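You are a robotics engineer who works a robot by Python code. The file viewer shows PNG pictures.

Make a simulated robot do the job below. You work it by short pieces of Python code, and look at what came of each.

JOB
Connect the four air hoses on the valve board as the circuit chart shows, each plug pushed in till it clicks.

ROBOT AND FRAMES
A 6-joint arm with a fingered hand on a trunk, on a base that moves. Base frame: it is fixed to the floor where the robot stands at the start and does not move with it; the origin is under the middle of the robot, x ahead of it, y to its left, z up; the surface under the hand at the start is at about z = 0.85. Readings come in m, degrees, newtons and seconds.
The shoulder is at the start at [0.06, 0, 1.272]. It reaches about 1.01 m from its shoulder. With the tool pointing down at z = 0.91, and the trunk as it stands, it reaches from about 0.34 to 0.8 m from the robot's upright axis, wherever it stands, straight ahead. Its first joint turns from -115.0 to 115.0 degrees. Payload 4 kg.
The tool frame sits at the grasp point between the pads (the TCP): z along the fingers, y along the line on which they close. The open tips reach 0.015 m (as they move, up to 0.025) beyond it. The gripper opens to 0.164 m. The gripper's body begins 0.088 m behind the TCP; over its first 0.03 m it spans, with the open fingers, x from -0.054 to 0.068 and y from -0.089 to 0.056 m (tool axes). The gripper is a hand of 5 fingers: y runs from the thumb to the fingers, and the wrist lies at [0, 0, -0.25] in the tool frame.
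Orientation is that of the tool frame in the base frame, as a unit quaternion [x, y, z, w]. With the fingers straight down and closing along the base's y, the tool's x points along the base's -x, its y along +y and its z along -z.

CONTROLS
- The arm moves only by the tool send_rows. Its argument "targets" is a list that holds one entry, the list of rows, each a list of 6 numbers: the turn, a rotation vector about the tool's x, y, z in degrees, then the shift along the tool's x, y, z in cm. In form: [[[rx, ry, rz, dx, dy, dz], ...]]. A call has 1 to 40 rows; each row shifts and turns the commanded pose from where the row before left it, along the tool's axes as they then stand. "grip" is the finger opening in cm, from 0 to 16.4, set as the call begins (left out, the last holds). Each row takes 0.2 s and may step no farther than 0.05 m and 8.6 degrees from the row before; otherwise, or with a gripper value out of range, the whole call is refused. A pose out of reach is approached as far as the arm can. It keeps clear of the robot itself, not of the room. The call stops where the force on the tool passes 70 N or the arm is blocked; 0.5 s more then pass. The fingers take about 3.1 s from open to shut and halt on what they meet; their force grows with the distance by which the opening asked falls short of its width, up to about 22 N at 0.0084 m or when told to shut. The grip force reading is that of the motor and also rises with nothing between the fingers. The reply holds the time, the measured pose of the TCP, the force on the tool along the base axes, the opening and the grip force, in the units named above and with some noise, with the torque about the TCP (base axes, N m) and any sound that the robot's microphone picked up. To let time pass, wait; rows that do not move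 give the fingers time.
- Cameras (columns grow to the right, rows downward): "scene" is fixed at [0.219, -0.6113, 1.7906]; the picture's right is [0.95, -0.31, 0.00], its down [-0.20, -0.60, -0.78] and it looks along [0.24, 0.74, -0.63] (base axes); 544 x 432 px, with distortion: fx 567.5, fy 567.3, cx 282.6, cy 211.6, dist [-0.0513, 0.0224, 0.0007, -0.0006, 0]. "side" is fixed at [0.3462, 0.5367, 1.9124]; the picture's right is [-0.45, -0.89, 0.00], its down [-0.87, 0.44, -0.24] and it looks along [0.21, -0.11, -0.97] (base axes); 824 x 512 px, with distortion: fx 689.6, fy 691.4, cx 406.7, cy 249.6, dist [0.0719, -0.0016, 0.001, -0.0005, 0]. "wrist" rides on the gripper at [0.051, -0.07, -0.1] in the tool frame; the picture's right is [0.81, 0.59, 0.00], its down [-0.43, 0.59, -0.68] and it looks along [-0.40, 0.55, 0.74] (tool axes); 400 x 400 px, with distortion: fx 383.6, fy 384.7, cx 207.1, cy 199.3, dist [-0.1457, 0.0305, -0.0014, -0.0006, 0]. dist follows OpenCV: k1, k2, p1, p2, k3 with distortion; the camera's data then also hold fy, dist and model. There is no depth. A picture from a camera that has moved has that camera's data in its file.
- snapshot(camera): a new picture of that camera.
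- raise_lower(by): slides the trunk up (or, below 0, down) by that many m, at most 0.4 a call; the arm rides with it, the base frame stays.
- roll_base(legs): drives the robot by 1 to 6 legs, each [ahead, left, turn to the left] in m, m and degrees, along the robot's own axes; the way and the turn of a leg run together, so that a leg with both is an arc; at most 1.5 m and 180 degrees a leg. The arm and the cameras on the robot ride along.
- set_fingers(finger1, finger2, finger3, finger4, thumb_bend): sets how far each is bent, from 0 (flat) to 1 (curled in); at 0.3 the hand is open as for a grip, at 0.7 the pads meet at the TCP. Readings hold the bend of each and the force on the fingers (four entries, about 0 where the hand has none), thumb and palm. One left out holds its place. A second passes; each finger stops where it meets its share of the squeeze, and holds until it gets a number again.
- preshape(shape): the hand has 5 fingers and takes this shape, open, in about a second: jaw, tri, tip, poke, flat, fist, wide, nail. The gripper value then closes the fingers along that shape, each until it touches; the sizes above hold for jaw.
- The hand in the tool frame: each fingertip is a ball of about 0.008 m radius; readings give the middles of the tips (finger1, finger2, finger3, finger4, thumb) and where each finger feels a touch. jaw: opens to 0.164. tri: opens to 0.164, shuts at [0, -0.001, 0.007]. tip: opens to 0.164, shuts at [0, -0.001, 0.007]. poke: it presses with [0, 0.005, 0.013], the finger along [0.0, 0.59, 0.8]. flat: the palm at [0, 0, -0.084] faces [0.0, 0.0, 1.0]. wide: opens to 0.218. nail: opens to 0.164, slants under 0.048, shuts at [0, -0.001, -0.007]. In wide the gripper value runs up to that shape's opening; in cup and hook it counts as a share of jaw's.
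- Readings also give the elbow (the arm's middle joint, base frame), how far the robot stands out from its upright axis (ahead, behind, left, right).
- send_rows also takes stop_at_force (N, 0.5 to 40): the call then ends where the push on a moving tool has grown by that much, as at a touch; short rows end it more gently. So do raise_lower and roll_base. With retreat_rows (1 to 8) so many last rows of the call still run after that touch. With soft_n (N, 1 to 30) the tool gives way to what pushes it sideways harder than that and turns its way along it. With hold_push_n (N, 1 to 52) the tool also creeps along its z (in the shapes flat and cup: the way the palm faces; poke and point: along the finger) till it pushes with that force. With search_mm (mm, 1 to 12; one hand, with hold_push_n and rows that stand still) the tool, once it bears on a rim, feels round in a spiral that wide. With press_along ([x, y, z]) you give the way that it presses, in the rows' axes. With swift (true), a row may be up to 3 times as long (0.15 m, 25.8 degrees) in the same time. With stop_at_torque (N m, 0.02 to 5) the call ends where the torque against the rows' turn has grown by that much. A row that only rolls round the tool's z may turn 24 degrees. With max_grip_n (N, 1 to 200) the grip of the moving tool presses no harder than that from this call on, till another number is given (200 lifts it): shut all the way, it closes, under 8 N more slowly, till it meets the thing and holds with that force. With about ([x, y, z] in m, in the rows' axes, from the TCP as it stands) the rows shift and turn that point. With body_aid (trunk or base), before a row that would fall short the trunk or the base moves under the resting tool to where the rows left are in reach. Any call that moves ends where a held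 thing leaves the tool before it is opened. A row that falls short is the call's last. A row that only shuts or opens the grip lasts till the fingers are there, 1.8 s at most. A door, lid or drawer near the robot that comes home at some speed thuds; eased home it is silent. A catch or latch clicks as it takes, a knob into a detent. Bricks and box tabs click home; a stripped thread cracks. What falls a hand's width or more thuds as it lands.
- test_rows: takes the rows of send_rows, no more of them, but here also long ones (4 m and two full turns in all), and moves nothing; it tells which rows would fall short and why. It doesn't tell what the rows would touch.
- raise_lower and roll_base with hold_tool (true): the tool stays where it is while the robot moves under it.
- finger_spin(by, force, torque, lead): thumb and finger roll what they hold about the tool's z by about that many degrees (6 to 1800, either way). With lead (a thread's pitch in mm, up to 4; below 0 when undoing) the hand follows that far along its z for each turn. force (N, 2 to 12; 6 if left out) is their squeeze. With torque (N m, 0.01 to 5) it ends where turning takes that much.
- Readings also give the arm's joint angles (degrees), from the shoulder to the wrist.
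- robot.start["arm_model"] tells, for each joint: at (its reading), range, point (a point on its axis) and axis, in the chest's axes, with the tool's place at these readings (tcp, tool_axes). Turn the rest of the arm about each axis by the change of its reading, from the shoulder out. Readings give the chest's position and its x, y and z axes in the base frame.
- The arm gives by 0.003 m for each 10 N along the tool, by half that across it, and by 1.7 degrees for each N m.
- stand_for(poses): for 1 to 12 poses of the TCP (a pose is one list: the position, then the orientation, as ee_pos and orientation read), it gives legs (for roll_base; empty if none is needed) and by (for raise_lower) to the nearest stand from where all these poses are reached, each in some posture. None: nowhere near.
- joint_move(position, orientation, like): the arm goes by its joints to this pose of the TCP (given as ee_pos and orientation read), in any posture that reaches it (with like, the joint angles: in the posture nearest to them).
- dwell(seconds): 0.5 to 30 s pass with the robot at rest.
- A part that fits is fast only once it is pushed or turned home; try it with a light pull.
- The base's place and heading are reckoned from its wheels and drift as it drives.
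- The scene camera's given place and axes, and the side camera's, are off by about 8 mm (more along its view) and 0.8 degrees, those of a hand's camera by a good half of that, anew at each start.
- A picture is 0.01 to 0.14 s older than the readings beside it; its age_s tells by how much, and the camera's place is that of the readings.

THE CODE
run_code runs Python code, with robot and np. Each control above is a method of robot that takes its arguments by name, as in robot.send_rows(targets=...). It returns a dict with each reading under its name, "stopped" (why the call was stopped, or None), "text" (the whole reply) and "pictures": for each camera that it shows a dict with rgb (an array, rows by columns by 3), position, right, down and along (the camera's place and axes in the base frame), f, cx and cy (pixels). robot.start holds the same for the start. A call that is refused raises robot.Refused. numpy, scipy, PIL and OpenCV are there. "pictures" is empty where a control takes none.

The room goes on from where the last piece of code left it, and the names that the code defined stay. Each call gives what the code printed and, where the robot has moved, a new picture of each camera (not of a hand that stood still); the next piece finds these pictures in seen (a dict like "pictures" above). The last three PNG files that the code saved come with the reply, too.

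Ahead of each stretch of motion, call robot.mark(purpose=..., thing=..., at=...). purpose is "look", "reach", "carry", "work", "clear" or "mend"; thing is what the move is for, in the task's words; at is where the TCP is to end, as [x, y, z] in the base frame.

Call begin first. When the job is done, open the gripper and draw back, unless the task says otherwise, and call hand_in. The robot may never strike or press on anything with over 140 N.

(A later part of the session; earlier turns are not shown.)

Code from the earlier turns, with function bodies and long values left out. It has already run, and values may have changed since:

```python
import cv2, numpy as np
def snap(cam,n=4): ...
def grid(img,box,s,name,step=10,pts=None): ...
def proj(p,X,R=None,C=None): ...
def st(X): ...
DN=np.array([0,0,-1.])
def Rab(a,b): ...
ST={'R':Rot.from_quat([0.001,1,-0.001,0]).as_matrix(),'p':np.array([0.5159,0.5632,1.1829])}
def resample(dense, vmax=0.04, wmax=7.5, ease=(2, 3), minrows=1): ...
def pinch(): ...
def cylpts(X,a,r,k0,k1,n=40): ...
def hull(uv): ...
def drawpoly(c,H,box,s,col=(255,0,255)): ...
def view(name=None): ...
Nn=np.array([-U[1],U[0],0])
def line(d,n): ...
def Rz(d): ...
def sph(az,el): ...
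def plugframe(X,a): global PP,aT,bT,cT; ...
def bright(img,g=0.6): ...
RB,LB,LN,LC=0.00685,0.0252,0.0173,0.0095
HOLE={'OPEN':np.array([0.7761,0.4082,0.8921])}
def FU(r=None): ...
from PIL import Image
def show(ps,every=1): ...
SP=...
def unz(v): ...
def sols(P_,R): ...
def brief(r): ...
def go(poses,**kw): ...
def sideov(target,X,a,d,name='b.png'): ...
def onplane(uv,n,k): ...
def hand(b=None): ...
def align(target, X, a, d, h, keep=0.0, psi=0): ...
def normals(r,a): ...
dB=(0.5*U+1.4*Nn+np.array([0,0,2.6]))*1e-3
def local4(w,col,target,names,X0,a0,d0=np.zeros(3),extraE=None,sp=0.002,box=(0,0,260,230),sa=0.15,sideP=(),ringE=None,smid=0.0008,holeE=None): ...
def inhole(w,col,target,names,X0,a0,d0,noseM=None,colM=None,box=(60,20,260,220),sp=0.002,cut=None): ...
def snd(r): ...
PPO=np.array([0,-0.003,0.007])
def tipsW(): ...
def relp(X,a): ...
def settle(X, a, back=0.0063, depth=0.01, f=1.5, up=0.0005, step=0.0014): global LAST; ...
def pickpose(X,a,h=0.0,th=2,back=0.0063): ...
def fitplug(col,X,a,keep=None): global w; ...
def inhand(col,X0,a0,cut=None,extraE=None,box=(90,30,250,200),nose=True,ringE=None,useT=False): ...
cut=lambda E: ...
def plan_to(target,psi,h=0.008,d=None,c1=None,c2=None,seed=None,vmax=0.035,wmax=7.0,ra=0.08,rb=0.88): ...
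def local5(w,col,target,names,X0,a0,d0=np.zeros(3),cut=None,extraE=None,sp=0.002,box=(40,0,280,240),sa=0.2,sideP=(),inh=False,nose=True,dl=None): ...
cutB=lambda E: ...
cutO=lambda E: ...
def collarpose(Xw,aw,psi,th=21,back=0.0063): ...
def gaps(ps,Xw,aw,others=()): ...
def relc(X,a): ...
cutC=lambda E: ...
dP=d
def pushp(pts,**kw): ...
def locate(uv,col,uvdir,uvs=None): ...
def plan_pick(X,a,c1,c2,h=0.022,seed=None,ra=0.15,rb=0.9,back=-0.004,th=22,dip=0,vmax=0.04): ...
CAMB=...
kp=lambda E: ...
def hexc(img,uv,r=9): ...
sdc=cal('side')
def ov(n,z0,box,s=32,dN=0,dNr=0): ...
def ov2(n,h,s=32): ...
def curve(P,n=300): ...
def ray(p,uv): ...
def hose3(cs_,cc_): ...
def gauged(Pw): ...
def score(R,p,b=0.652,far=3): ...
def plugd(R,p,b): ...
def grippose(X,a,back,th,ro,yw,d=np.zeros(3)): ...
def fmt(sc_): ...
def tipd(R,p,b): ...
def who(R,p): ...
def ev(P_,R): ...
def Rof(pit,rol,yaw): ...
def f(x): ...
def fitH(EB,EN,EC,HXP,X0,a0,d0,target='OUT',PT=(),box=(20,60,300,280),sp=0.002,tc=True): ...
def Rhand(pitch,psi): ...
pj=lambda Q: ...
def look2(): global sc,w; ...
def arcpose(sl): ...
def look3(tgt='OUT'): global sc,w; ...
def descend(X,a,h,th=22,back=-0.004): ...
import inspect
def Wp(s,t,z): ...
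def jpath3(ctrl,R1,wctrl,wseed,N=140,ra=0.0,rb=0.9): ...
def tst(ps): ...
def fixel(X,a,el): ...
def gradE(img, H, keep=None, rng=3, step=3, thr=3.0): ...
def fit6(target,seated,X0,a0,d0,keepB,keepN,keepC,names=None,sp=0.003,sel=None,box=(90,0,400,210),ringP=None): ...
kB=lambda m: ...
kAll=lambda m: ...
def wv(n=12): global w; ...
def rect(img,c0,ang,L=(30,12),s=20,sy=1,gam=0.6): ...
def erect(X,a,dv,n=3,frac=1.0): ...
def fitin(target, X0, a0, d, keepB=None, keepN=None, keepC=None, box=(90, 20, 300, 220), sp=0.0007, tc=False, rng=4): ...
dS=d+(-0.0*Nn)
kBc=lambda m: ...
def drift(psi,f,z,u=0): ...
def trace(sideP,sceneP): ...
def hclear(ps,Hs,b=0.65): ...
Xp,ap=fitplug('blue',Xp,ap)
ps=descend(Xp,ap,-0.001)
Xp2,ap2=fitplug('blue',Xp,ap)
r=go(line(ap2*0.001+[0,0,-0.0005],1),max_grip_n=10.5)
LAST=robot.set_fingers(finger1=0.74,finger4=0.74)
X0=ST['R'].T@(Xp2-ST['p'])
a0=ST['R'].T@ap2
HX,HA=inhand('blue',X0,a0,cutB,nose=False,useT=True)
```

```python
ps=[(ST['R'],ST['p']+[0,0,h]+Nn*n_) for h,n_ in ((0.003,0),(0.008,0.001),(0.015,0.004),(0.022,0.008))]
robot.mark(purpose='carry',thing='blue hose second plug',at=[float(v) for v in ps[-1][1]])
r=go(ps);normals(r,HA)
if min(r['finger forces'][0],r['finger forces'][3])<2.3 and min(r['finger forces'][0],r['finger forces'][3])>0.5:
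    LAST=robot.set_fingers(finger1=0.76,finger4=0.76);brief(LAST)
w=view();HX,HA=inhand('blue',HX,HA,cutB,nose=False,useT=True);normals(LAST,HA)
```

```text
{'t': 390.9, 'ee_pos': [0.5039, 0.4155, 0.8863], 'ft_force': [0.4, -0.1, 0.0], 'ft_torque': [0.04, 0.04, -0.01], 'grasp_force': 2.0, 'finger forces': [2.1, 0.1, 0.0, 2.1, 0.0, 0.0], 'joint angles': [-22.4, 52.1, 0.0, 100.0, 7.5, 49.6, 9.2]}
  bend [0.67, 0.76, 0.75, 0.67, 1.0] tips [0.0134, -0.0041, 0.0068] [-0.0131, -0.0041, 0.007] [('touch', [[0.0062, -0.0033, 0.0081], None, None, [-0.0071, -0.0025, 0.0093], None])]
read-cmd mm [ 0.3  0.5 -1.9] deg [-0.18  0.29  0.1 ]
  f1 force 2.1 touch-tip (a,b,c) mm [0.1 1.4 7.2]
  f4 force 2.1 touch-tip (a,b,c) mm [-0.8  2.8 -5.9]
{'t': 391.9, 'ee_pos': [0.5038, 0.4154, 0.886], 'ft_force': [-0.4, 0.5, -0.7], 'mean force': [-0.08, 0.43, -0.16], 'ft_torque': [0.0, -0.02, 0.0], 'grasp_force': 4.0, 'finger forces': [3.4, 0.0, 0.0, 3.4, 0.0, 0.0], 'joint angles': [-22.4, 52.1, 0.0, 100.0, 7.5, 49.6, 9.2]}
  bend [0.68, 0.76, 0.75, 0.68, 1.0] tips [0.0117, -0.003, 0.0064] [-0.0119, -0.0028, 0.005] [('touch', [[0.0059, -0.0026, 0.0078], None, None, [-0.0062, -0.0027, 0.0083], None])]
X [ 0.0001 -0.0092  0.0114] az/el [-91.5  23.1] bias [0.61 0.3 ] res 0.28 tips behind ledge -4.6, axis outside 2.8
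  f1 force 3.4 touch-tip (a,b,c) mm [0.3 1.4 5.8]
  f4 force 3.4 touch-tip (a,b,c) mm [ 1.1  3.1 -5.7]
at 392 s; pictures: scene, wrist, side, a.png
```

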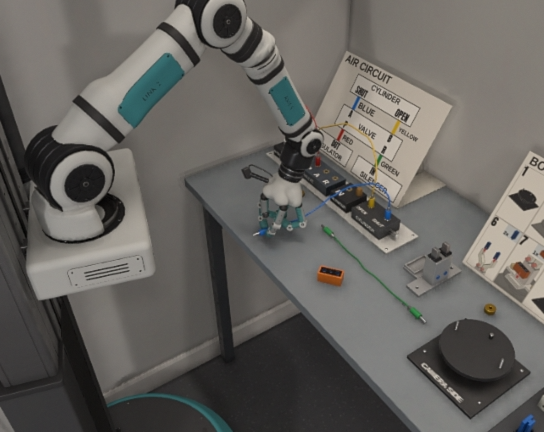

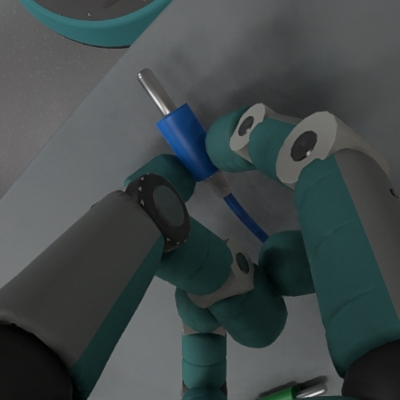

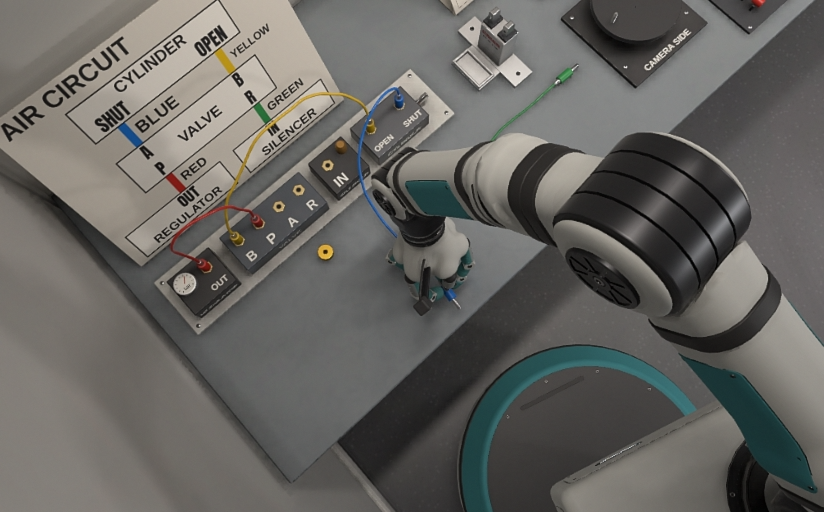

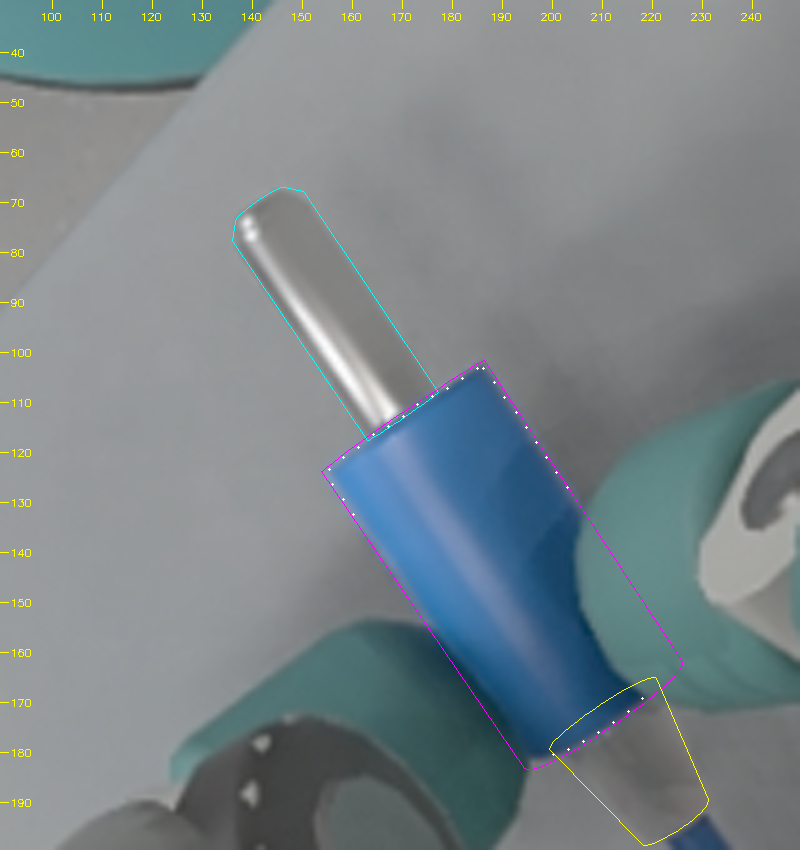

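```python
plugframe(HX+HA*(LB/2+LN),HA);R1=Rab(DN,Rz(15)@Nn);dA=0.5*(dB+dS);tg=HOLE['A']+dA+[0,0,0.009];print(sols(tg,R1),unz(dA))
p=pinch()
dense=jpath3([p+[0,0,0.07]+0.01*Nn,Wp(.14,-.22,0.97),Wp(.145,-.04,0.97),tg],R1,[(3,10,8),(-5,-45,5)],[q for q in sols(tg,R1) if q[4]<0][0][3:],ra=0.04,rb=0.78)
ps=resample(dense,vmax=0.03,wmax=6.5);show(ps);tst(ps)
print('dist to SHUT',[round(float(np.linalg.norm(p_+R_@(HX-HA*0.025)-HOLE['SHUT']-[0,0,.035])),3) for R_,p_ in ps[::2]])
gaps(ps[-4:],HOLE['A']+[0,0,0.04],DN,['P','B'])
print(np.shape(CAMB),[round(float((p_+CAMB@R_.T)[:,2].min()),3) for R_,p_ in ps[::3]],st(ps[-1][1]+CAMB@ps[-1][0].T).min(0),st(ps[-1][1]+CAMB@ps[-1][0].T).max(0))
```

```text
[[-30, 59, 104, -2, -50, 2]] [2.1 1.3 2.7]
q0 [-22.  52. 100.   7.  49.   9.] q1 [-30.  59. 104.  -2. -50.   2.] turn 92.0 direct 91.0
0 [ 0.24 -0.3 ] 0.89 a [-0.14 -0.99 -0.03] z [-0.06 -0.36 -0.93] 0.036 [-23.  51. 101.   7.  49.   9.]
1 [ 0.238 -0.298] 0.898 a [-0.12 -0.99 -0.1 ] z [-0.05 -0.29 -0.95] 0.046 [-23.  47. 105.   7.  45.   9.]
2 [ 0.235 -0.293] 0.907 a [-0.09 -0.97 -0.21] z [-0.04 -0.19 -0.98] 0.059 [-24.  42. 110.   6.  39.   9.]
3 [ 0.23  -0.288] 0.915 a [-0.06 -0.95 -0.31] z [-0.04 -0.09 -1.  ] 0.071 [-26.  38. 114.   5.  32.   9.]
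4 [ 0.225 -0.281] 0.922 a [-0.02 -0.91 -0.41] z [-0.04  0.02 -1.  ] 0.081 [-27.  35. 119.   5.  25.   8.]
5 [ 0.219 -0.273] 0.929 a [ 0.   -0.87 -0.5 ] z [-0.05  0.12 -0.99] 0.091 [-28.  32. 122.   4.  18.   8.]
6 [ 0.212 -0.264] 0.935 a [ 0.03 -0.81 -0.59] z [-0.06  0.22 -0.97] 0.1 [-29.  30. 126.   3.  11.   8.]
7 [ 0.205 -0.253] 0.94 a [ 0.05 -0.74 -0.67] z [-0.08  0.32 -0.94] 0.108 [-30.  28. 129.   2.   4.   7.]
8 [ 0.198 -0.239] 0.945 a [ 0.06 -0.67 -0.74] z [-0.11  0.41 -0.9 ] 0.116 [-31.  27. 131.   1.  -3.   7.]
9 [ 0.189 -0.224] 0.95 a [ 0.07 -0.58 -0.81] z [-0.13  0.5  -0.85] 0.122 [-31.  27. 132.   0. -11.   6.]
10 [ 0.181 -0.205] 0.953 a [ 0.07 -0.49 -0.87] z [-0.16  0.58 -0.79] 0.127 [-32.  29. 133.  -1. -19.   6.]
11 [ 0.172 -0.182] 0.956 a [ 0.06 -0.39 -0.92] z [-0.2   0.66 -0.72] 0.131 [-32.  31. 133.  -1. -27.   5.]
12 [ 0.164 -0.156] 0.956 a [ 0.05 -0.29 -0.95] z [-0.22  0.73 -0.65] 0.133 [-32.  34. 131.  -2. -35.   4.]
13 [ 0.156 -0.124] 0.955 a [ 0.03 -0.19 -0.98] z [-0.24  0.79 -0.56] 0.123 [-32.  39. 128.  -2. -43.   4.]
14 [ 0.15  -0.092] 0.951 a [ 0.02 -0.1  -0.99] z [-0.25  0.84 -0.49] 0.108 [-31.  44. 123.  -2. -48.   3.]
15 [ 0.146 -0.061] 0.943 a [ 0.01 -0.05 -1.  ] z [-0.25  0.86 -0.44] 0.094 [-31.  48. 118.  -2. -50.   2.]
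16 [ 0.144 -0.033] 0.932 a [ 0.01 -0.02 -1.  ] z [-0.24  0.88 -0.41] 0.08 [-31.  52. 113.  -2. -50.   2.]
17 [ 0.144 -0.014] 0.92 a [ 0.   -0.01 -1.  ] z [-0.24  0.88 -0.4 ] 0.066 [-30.  56. 108.  -2. -50.   2.]
18 [ 0.144 -0.003] 0.91 a [ 0. -0. -1.] z [-0.24  0.89 -0.39] 0.055 [-30.  58. 106.  -2. -50.   2.]
19 [0.143 0.001] 0.904 a [-0.  0. -1.] z [-0.24  0.89 -0.39] 0.048 [-30.  59. 104.  -2. -50.   2.]
['every row is in reach']
dist to SHUT [0.287, 0.284, 0.284, 0.287, 0.289, 0.288, 0.281, 0.269, 0.256, 0.251]
[np.float64(32.7), np.float64(31.3), ('P', 51.4), ('B', 74.6)]
[np.float64(11.7), np.float64(11.9), ('P', 33.3), ('B', 58.6)]
[np.float64(-1.6), np.float64(1.9), ('P', 21.4), ('B', 49.0)]
[np.float64(-4.7), np.float64(0.9), ('P', 15.3), ('B', 45.2)]
(8, 3) [1.016, 1.042, 1.047, 1.034, 1.004, 0.954, 0.913] [ 0.1091 -0.168 ] [ 0.1382 -0.1365]
at 392 s; pictures: scene, wrist, side
```

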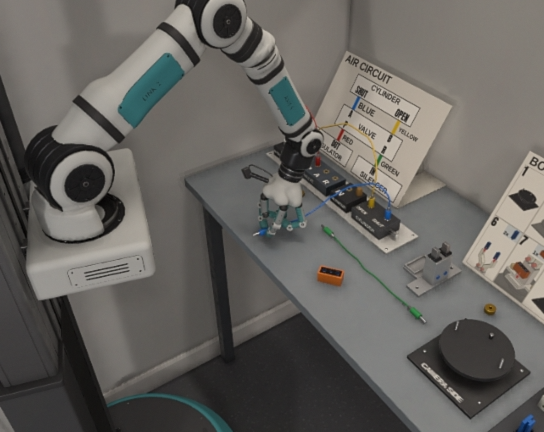

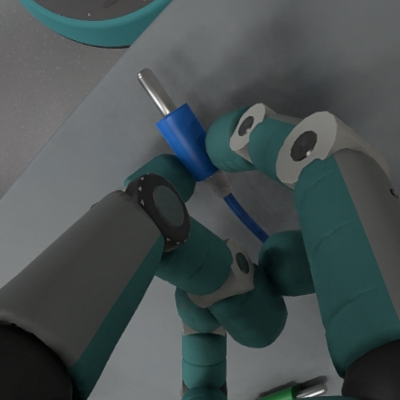

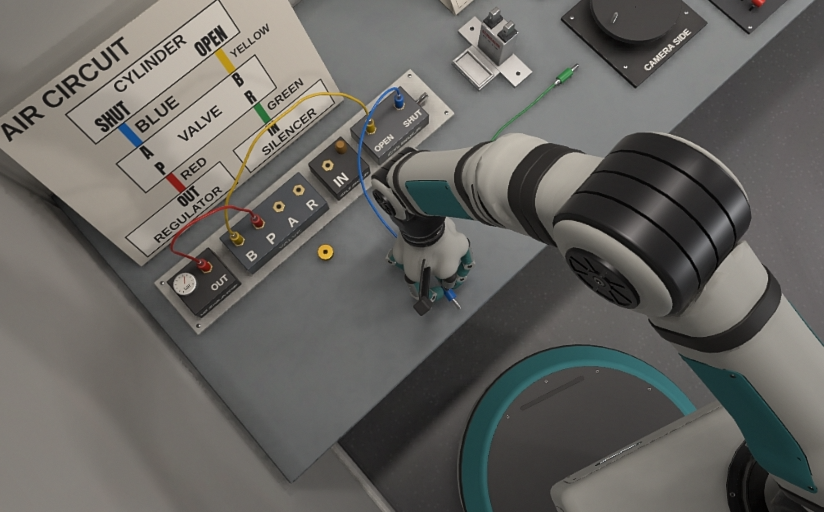

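```python
dA=0.5*(dB+dP);tg=HOLE['A']+dA+[0,0,0.008]
dense=jpath3([p+[0,0,0.07]+0.01*Nn,Wp(.14,-.22,0.97),Wp(.143,-.04,0.97),tg],R1,[(3,10,8),(-5,-45,5)],[-2,-50,2],ra=0.04,rb=0.78)
ps=resample(dense,vmax=0.028,wmax=6.0,ease=(2,4))
if tst(ps):
    robot.mark(purpose='carry',thing='blue hose second plug to valve A',at=[float(v) for v in ps[-1][1]])
    r=go(ps);print(r['stopped'],snd(r));normals(r,HA)
    wv(12);sv=snap('side',12)
    Image.fromarray(grid(bright(w['rgb'],0.7),(0,0,400,250),3,None,20)).save('c.png')
    X,a,d,e=local5(w,'blue','A',['A'],HX,HA,dA,cutB,dl=-0.0,nose=False)
    sideov('A',X,a,d)
```

```text
q0 [-22.  52. 100.   7.  49.   9.] q1 [-30.  59. 104.  -1. -50.   2.] turn 92.0 direct 91.0
['every row is in reach']
{'t': 396.8, 'ee_pos': [0.7185, 0.5867, 0.942], 'ft_force': [1.2, -0.9, 0.3], 'ft_torque': [-0.07, 0.01, -0.01], 'grasp_force': 3.0, 'finger forces': [3.5, 0.0, 0.0, 3.4, 0.0, 0.1], 'joint angles': [-30.3, 59.1, 0.0, 104.3, -1.3, -50.1, 1.9]}
  bend [0.68, 0.76, 0.75, 0.68, 1.0] tips [0.0117, -0.003, 0.0064] [-0.0119, -0.0028, 0.005] [('touch', [[0.0058, -0.0021, 0.0076], None, None, [-0.0073, -0.0037, 0.0076], None])]
read-cmd mm [ 0.6  1.  -2.6] deg [-0.39  0.22 -0.01]
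None []
  f1 force 3.5 touch-tip (a,b,c) mm [-0.2  1.4  5.9]
  f4 force 3.4 touch-tip (a,b,c) mm [ 1.7  2.1 -4.6]
X [ 0.0001 -0.0091  0.0113] az/el [-91.2  25.9] shift [1.2 1.2 3.5] bias [ 1.13  0.3  -0.19] res 0.38 tips behind ledge -4.6 outside 2.3
  hole - tip [ 1.7 -1.  -6.5] sd [0.5 2.6 0.5] nose dir U,N deg [-0.9  2.6] sd el 2.5
at 397 s; pictures: scene, wrist, side, c.png, a.png, b.png
```

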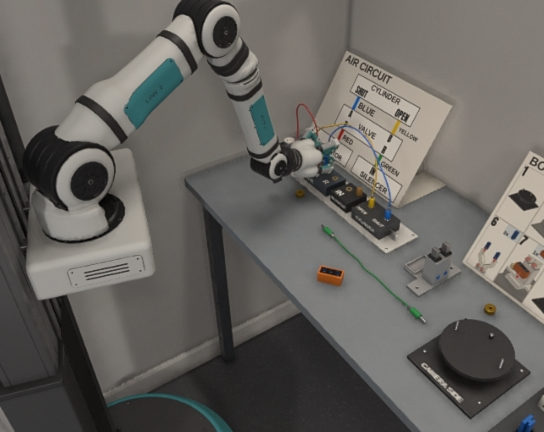

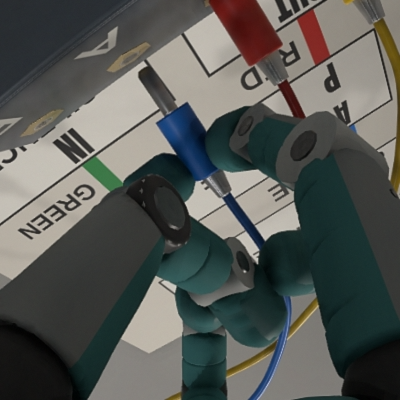

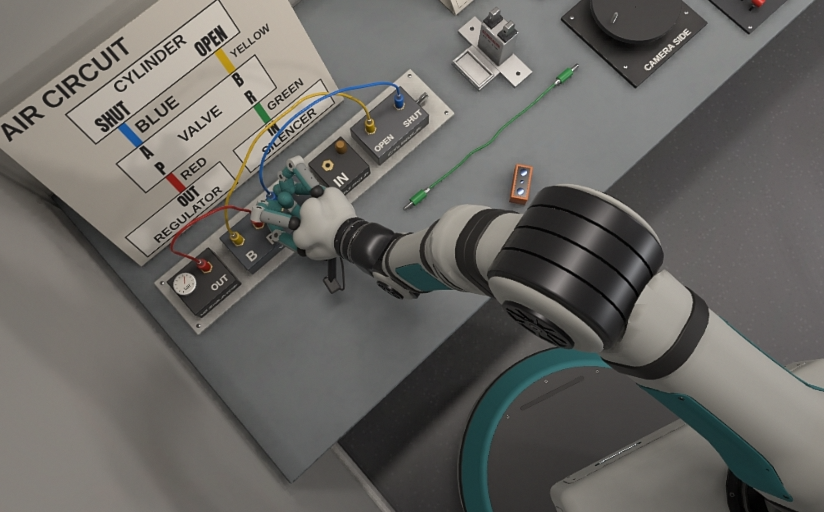

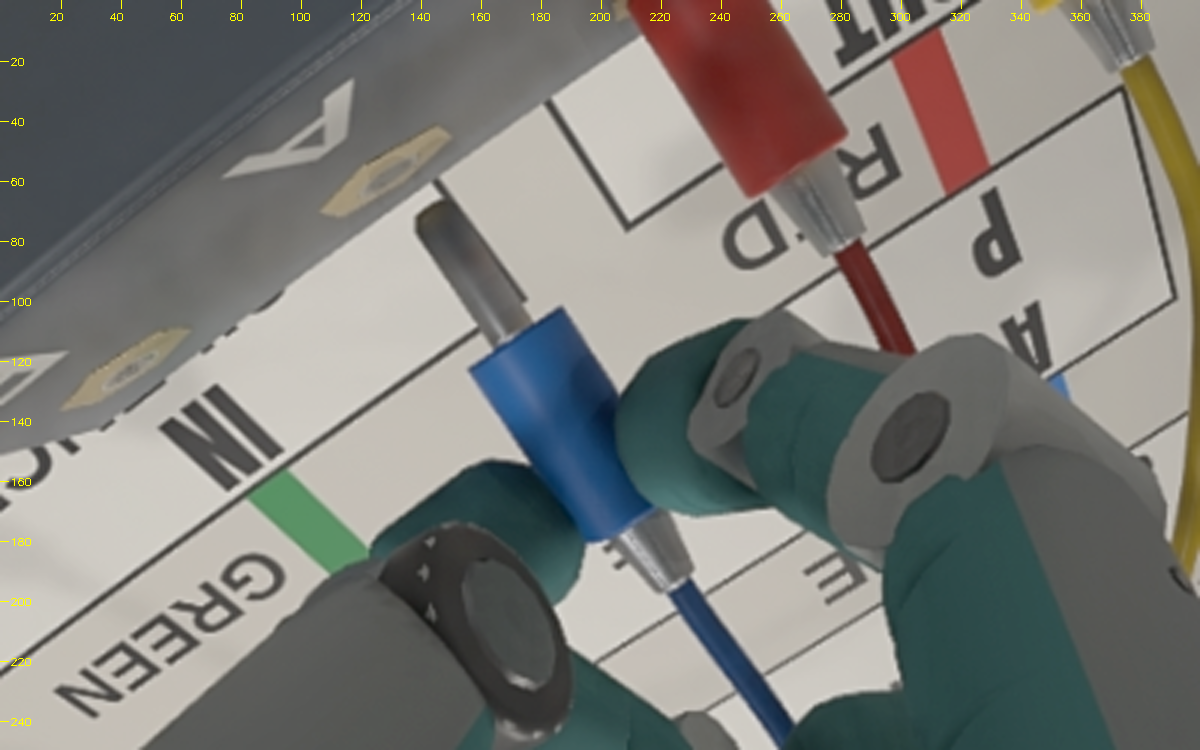

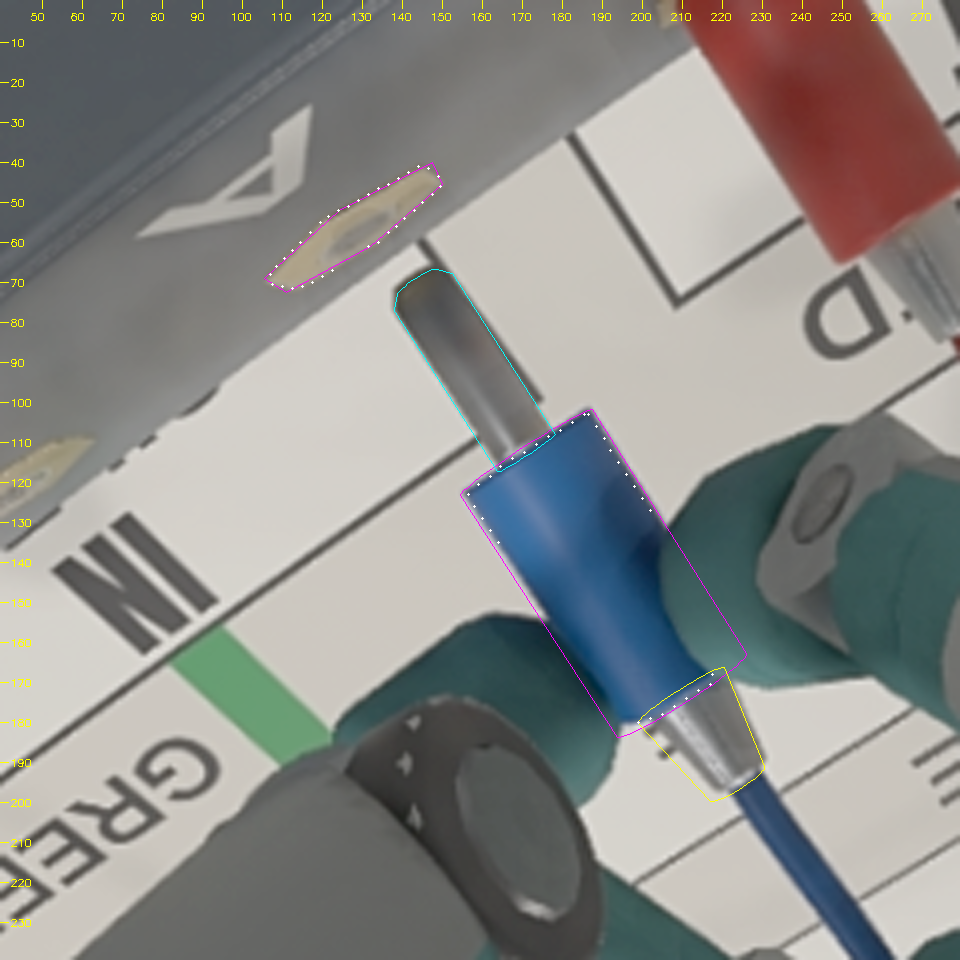

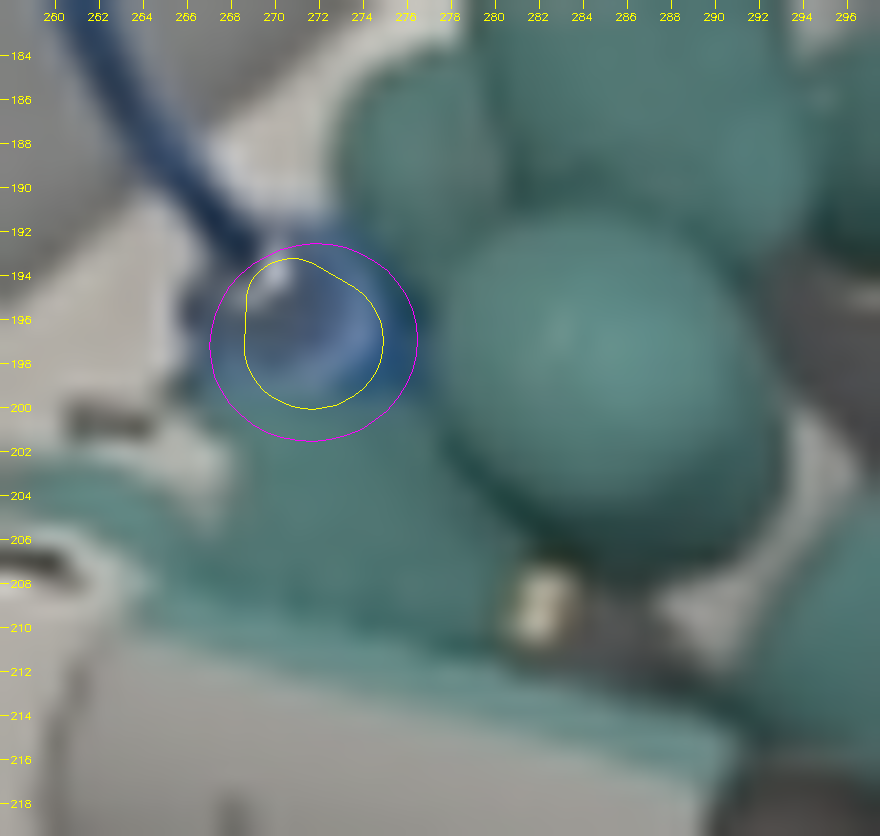

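```python
wv(20)
kB=lambda m:not((m[0]>196 and 126<m[1]<172) or (m[1]>150 and m[0]<197))
X,a,d,e=fit6('A',{'P':lambda m:not(254<m[0]<281 and m[1]>45)},np.array([0.0001,-0.0091,0.0113]),sph(np.radians(-91.2),np.radians(23.5)),d,kB,lambda m:not(m[0]>160 and m[1]<104) and not(m[0]<163 and m[1]>104),lambda m:m[0]>215 and m[1]<192,names=['A','R'],box=(10,0,310,210))
sideov('A',X,a,d)
```

```text
X [ 0.0003 -0.0091  0.0119] az/el [-90.1  21.7] d [1.5 2.1 3.3] bias [ 0.19 -0.25] res 0.32 behind -4.5 outside 3.4
  hole - tip [ 2.2  1.7 -6.4] sd [0.1 0.8 0.1] nose dir U,N [-0.7 -1.8] sd el 1.1
at 397 s; pictures: a.png, b.png
```

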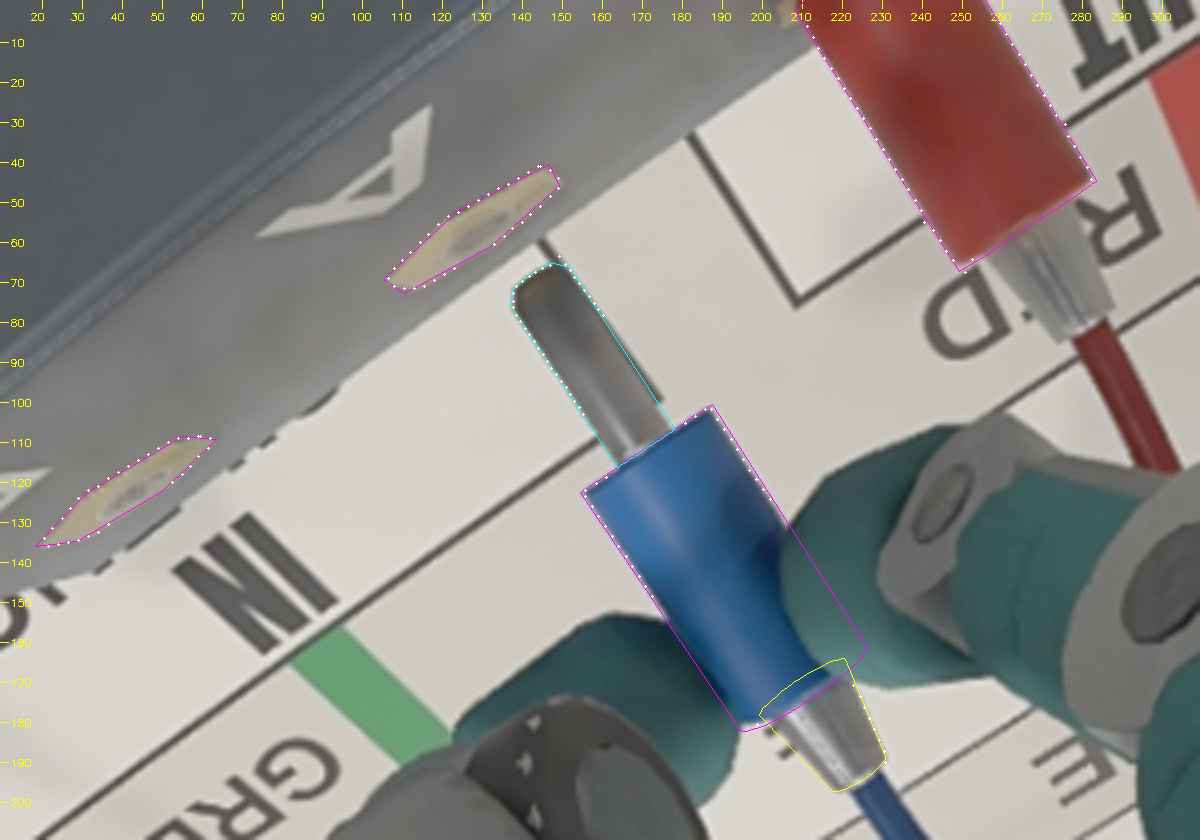

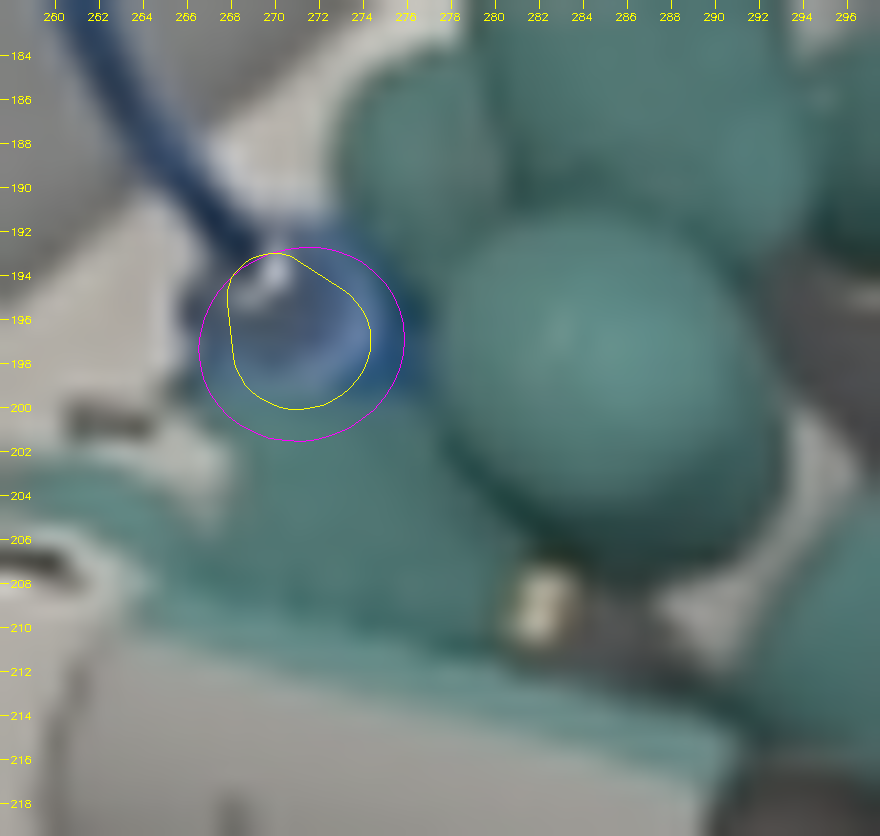

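```python
sv=snap('side',32);ims=[]
def sideplug(n,Xw,aw,s=26,half=9,c=None):
    off=np.array(SP[n])-proj(sdc,HOLE[n])[0];uv=(proj(sdc,Xw-aw*LB/2)[0]+off).round().astype(int);box=(uv[0]-half,uv[1]-half,uv[0]+half,uv[1]+half)
    im=grid(bright(sv['rgb'],0.7),box,s,None,2);im2=im.copy();pj=lambda Q:proj(sdc,Q)+off
    drawpoly(im2,hull(pj(cylpts(Xw,aw,RB,-LB/2,-LB/2))),box,s);drawpoly(im2,hull(pj(cylpts(Xw,aw,0.0029,-LB/2-LC,-LB/2-LC))),box,s,(255,255,0));drawpoly(im2,hull(pj(cylpts(Xw,aw,0.0046,-LB/2,-LB/2))),box,s,(0,255,255))
    return np.vstack([im,im2])
for n in ('B','OUT'): ims.append(sideplug(n,HOLE[n]+[0,0,LB/2+0.0005],DN))
ims.append(sideplug('A',ST['p']-d+w['est'][0]@X,w['est'][0]@a))
Image.fromarray(np.hstack(ims)).save('b.png')
```

```text
at 397 s; pictures: b.png
```

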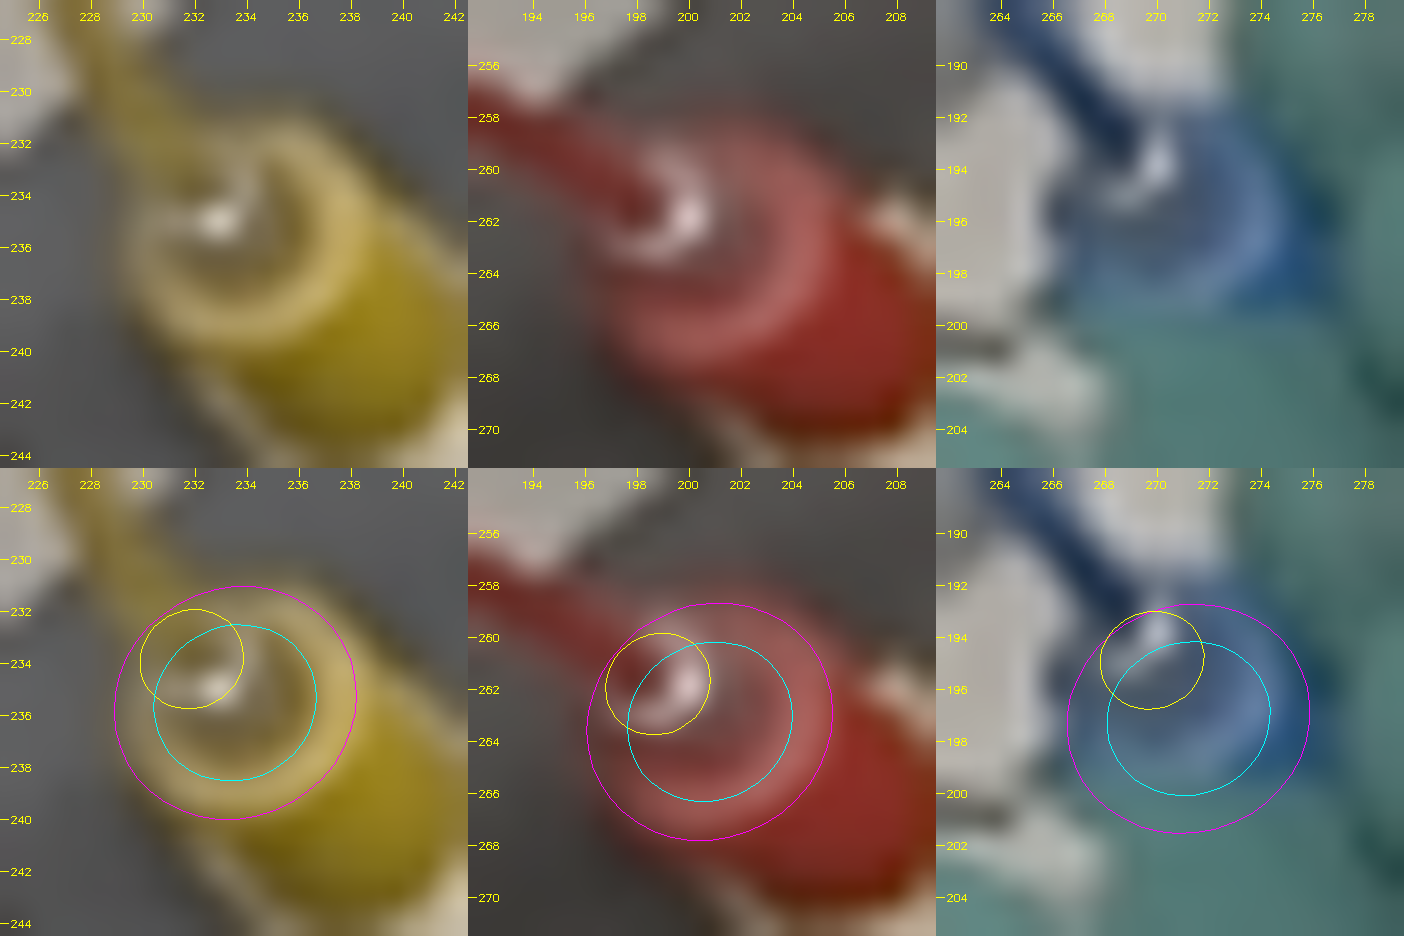

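```python
src=inspect.getsource(fit6).replace("ringP=None):","ringP=None,sideP=(),dl=0.002,el0=None):").replace("m=mid-X;m=m-a*(m@a);r.append(m/0.0008);r.append((a-a0)/0.2)",
"m=mid-X;m=m-a*(m@a);bb=zT-a*(a@zT);bb/=np.linalg.norm(bb);r.append((m+bb*dl)/0.0008);r.append((a-a0)/0.2)\n            if el0: r.append([(np.degrees(x[4])-el0[0])/el0[1]])\n            for kk,uv,sg in sideP: r.append((proj(sdc,pt-d+Rt@(X+a*kk))[0]+np.array(SP[target])-proj(sdc,HOLE[target])[0]-uv)/sg)").replace("def fit6","def fit7")
exec(src,globals());SRC7=src
kw=dict(names=['A','R'],box=(10,0,310,210));args=('A',{'P':lambda m:not(254<m[0]<281 and m[1]>45)},X,a,d,kB,lambda m:not(m[0]>160 and m[1]<104) and not(m[0]<163 and m[1]>104),lambda m:m[0]>215 and m[1]<192)
_=fit7(*args,**kw)
X,a,d,e=fit7(*args,sideP=[(-LB/2,np.array([270.2,195.3]),0.25),(-LB/2-LC,np.array([268.5,193.4]),0.25)],el0=(23.1,1.5),**kw)
Image.fromarray(sideplug('A',ST['p']-d+w['est'][0]@X,w['est'][0]@a)).save('b.png')
```

```text
X [ 0.0002 -0.0091  0.0121] az/el [-90.1  21.6] d [1.5 2.1 3.3] bias [ 0.15 -0.25] res 0.31 behind -4.5 outside 3.7
  hole - tip [ 2.2  1.5 -6.4] sd [0.1 0.9 0.1] nose dir U,N [-0.8 -1.8] sd el 1.4
X [-0.0002 -0.0086  0.0131] az/el [-89.9  20.9] d [1.6 1.3 3.4] bias [ 0.11 -0.27] res 0.36 behind -4.6 outside 4.9
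  hole - tip [ 2.2 -0.1 -6.2] sd [0.2 1.1 0.2] nose dir U,N [-0.8 -2.6] sd el 1.3
at 397 s; pictures: a.png, b.png
```

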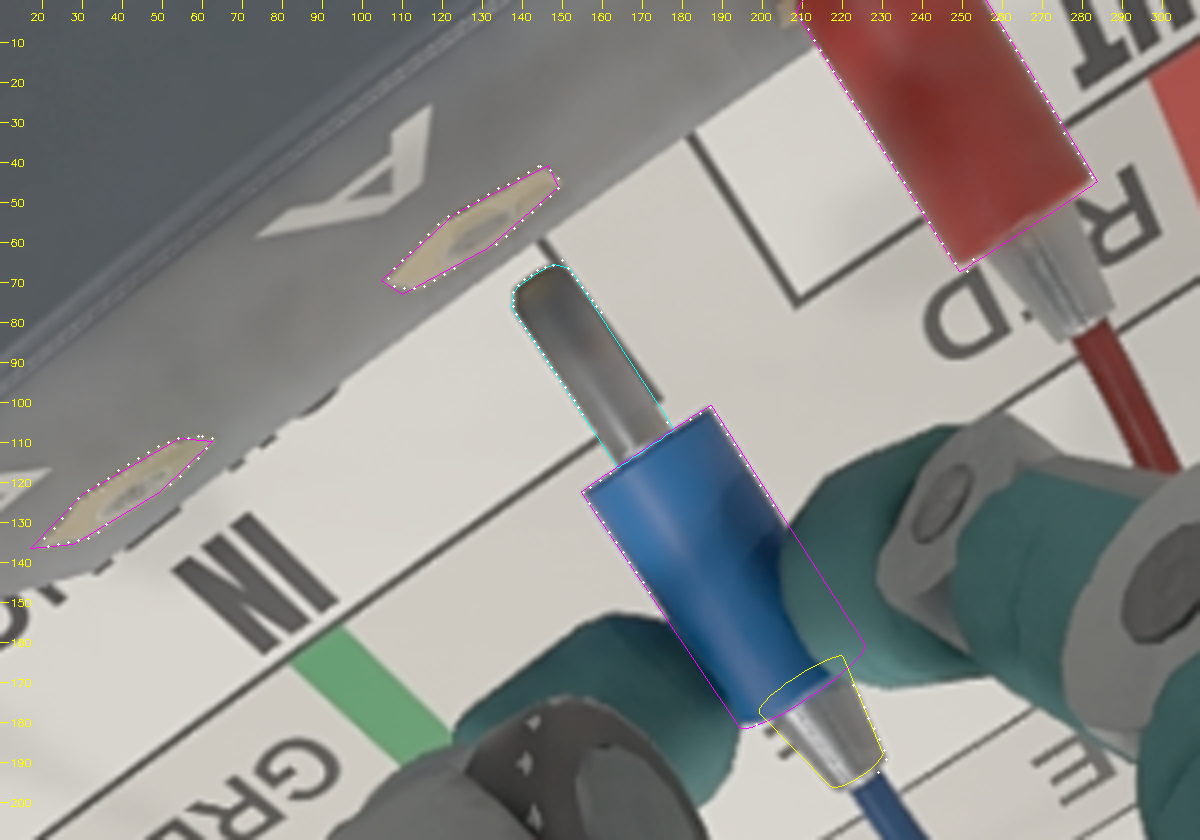

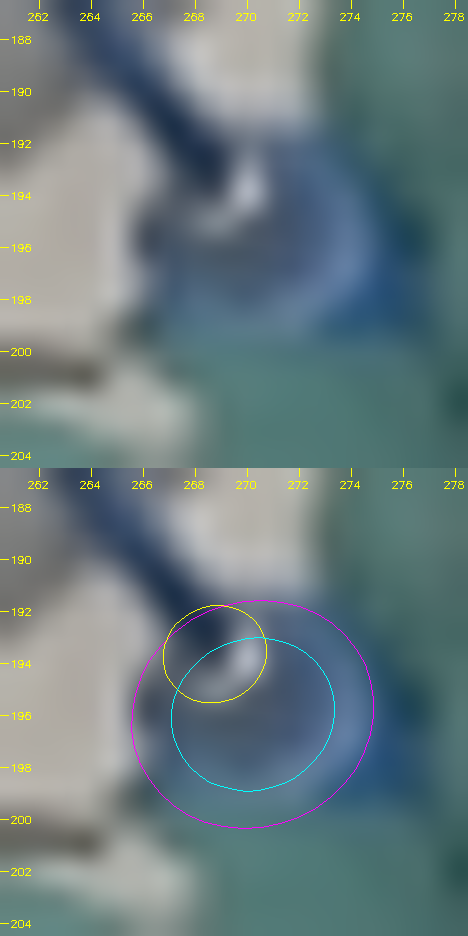

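```python
HX,HA,dA=X,a,d
r=pushp([(1.2,-0.3,-1.2),(2.1,-0.5,-2.8),(2.1,-0.5,-4.0)])
wv(16);sv=snap('side',24)
args=('A',{'P':lambda m:not(262<m[0]<292 and m[1]>50)},HX,HA,dA,kB,lambda m:not(m[0]>160 and m[1]<104) and not(m[0]<163 and m[1]>104),lambda m:m[0]>215 and m[1]<192)
X,a,d,e=fit7(*args,**kw)
Image.fromarray(sideplug('A',ST['p']-dA+w['est'][0]@HX,w['est'][0]@HA)).save('b.png')
Image.fromarray(rect(w['rgb'],(141,68),np.radians(-35),(30,10),20,2)).save('c.png')
```

```text
{'t': 397.9, 'ee_pos': [0.7177, 0.5846, 0.9391], 'ft_force': [0.5, 0.8, -0.2], 'mean force': [-0.4, 0.25, -0.2], 'ft_torque': [-0.01, 0.0, 0.01], 'grasp_force': 3.3, 'finger forces': [3.4, 0.0, 0.0, 3.3, 0.1, 0.0], 'joint angles': [-30.1, 59.6, 0.0, 104.2, -1.5, -50.5, 1.9]}
  bend [0.68, 0.76, 0.75, 0.68, 1.0] tips [0.0117, -0.003, 0.0064] [-0.0119, -0.0028, 0.005] [('touch', [[0.0065, -0.0021, 0.0076], None, None, [-0.0073, -0.0021, 0.0082], None])]
read-cmd mm [-0.3  1.  -1.5] deg [-0.39  0.22 -0.01]
F (U,N,z) [-0.4 -0.3 -0.2] []
  f1 force 3.4 touch-tip (a,b,c) mm [-0.4  1.4  5.2]
  f4 force 3.3 touch-tip (a,b,c) mm [ 0.5  3.2 -4.6]
X [ 0.0003 -0.009   0.0121] az/el [-90.9  22.3] d [1.9 2.6 3.3] bias [ 0.29 -0.2 ] res 0.4 behind -4.5 outside 3.6
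  hole - tip [ 0.3  2.  -2.3] sd [0.1 0.9 0.1] nose dir U,N [-0.2 -1. ] sd el 1.2
at 398 s; pictures: scene, wrist, side, a.png, b.png, c.png
```

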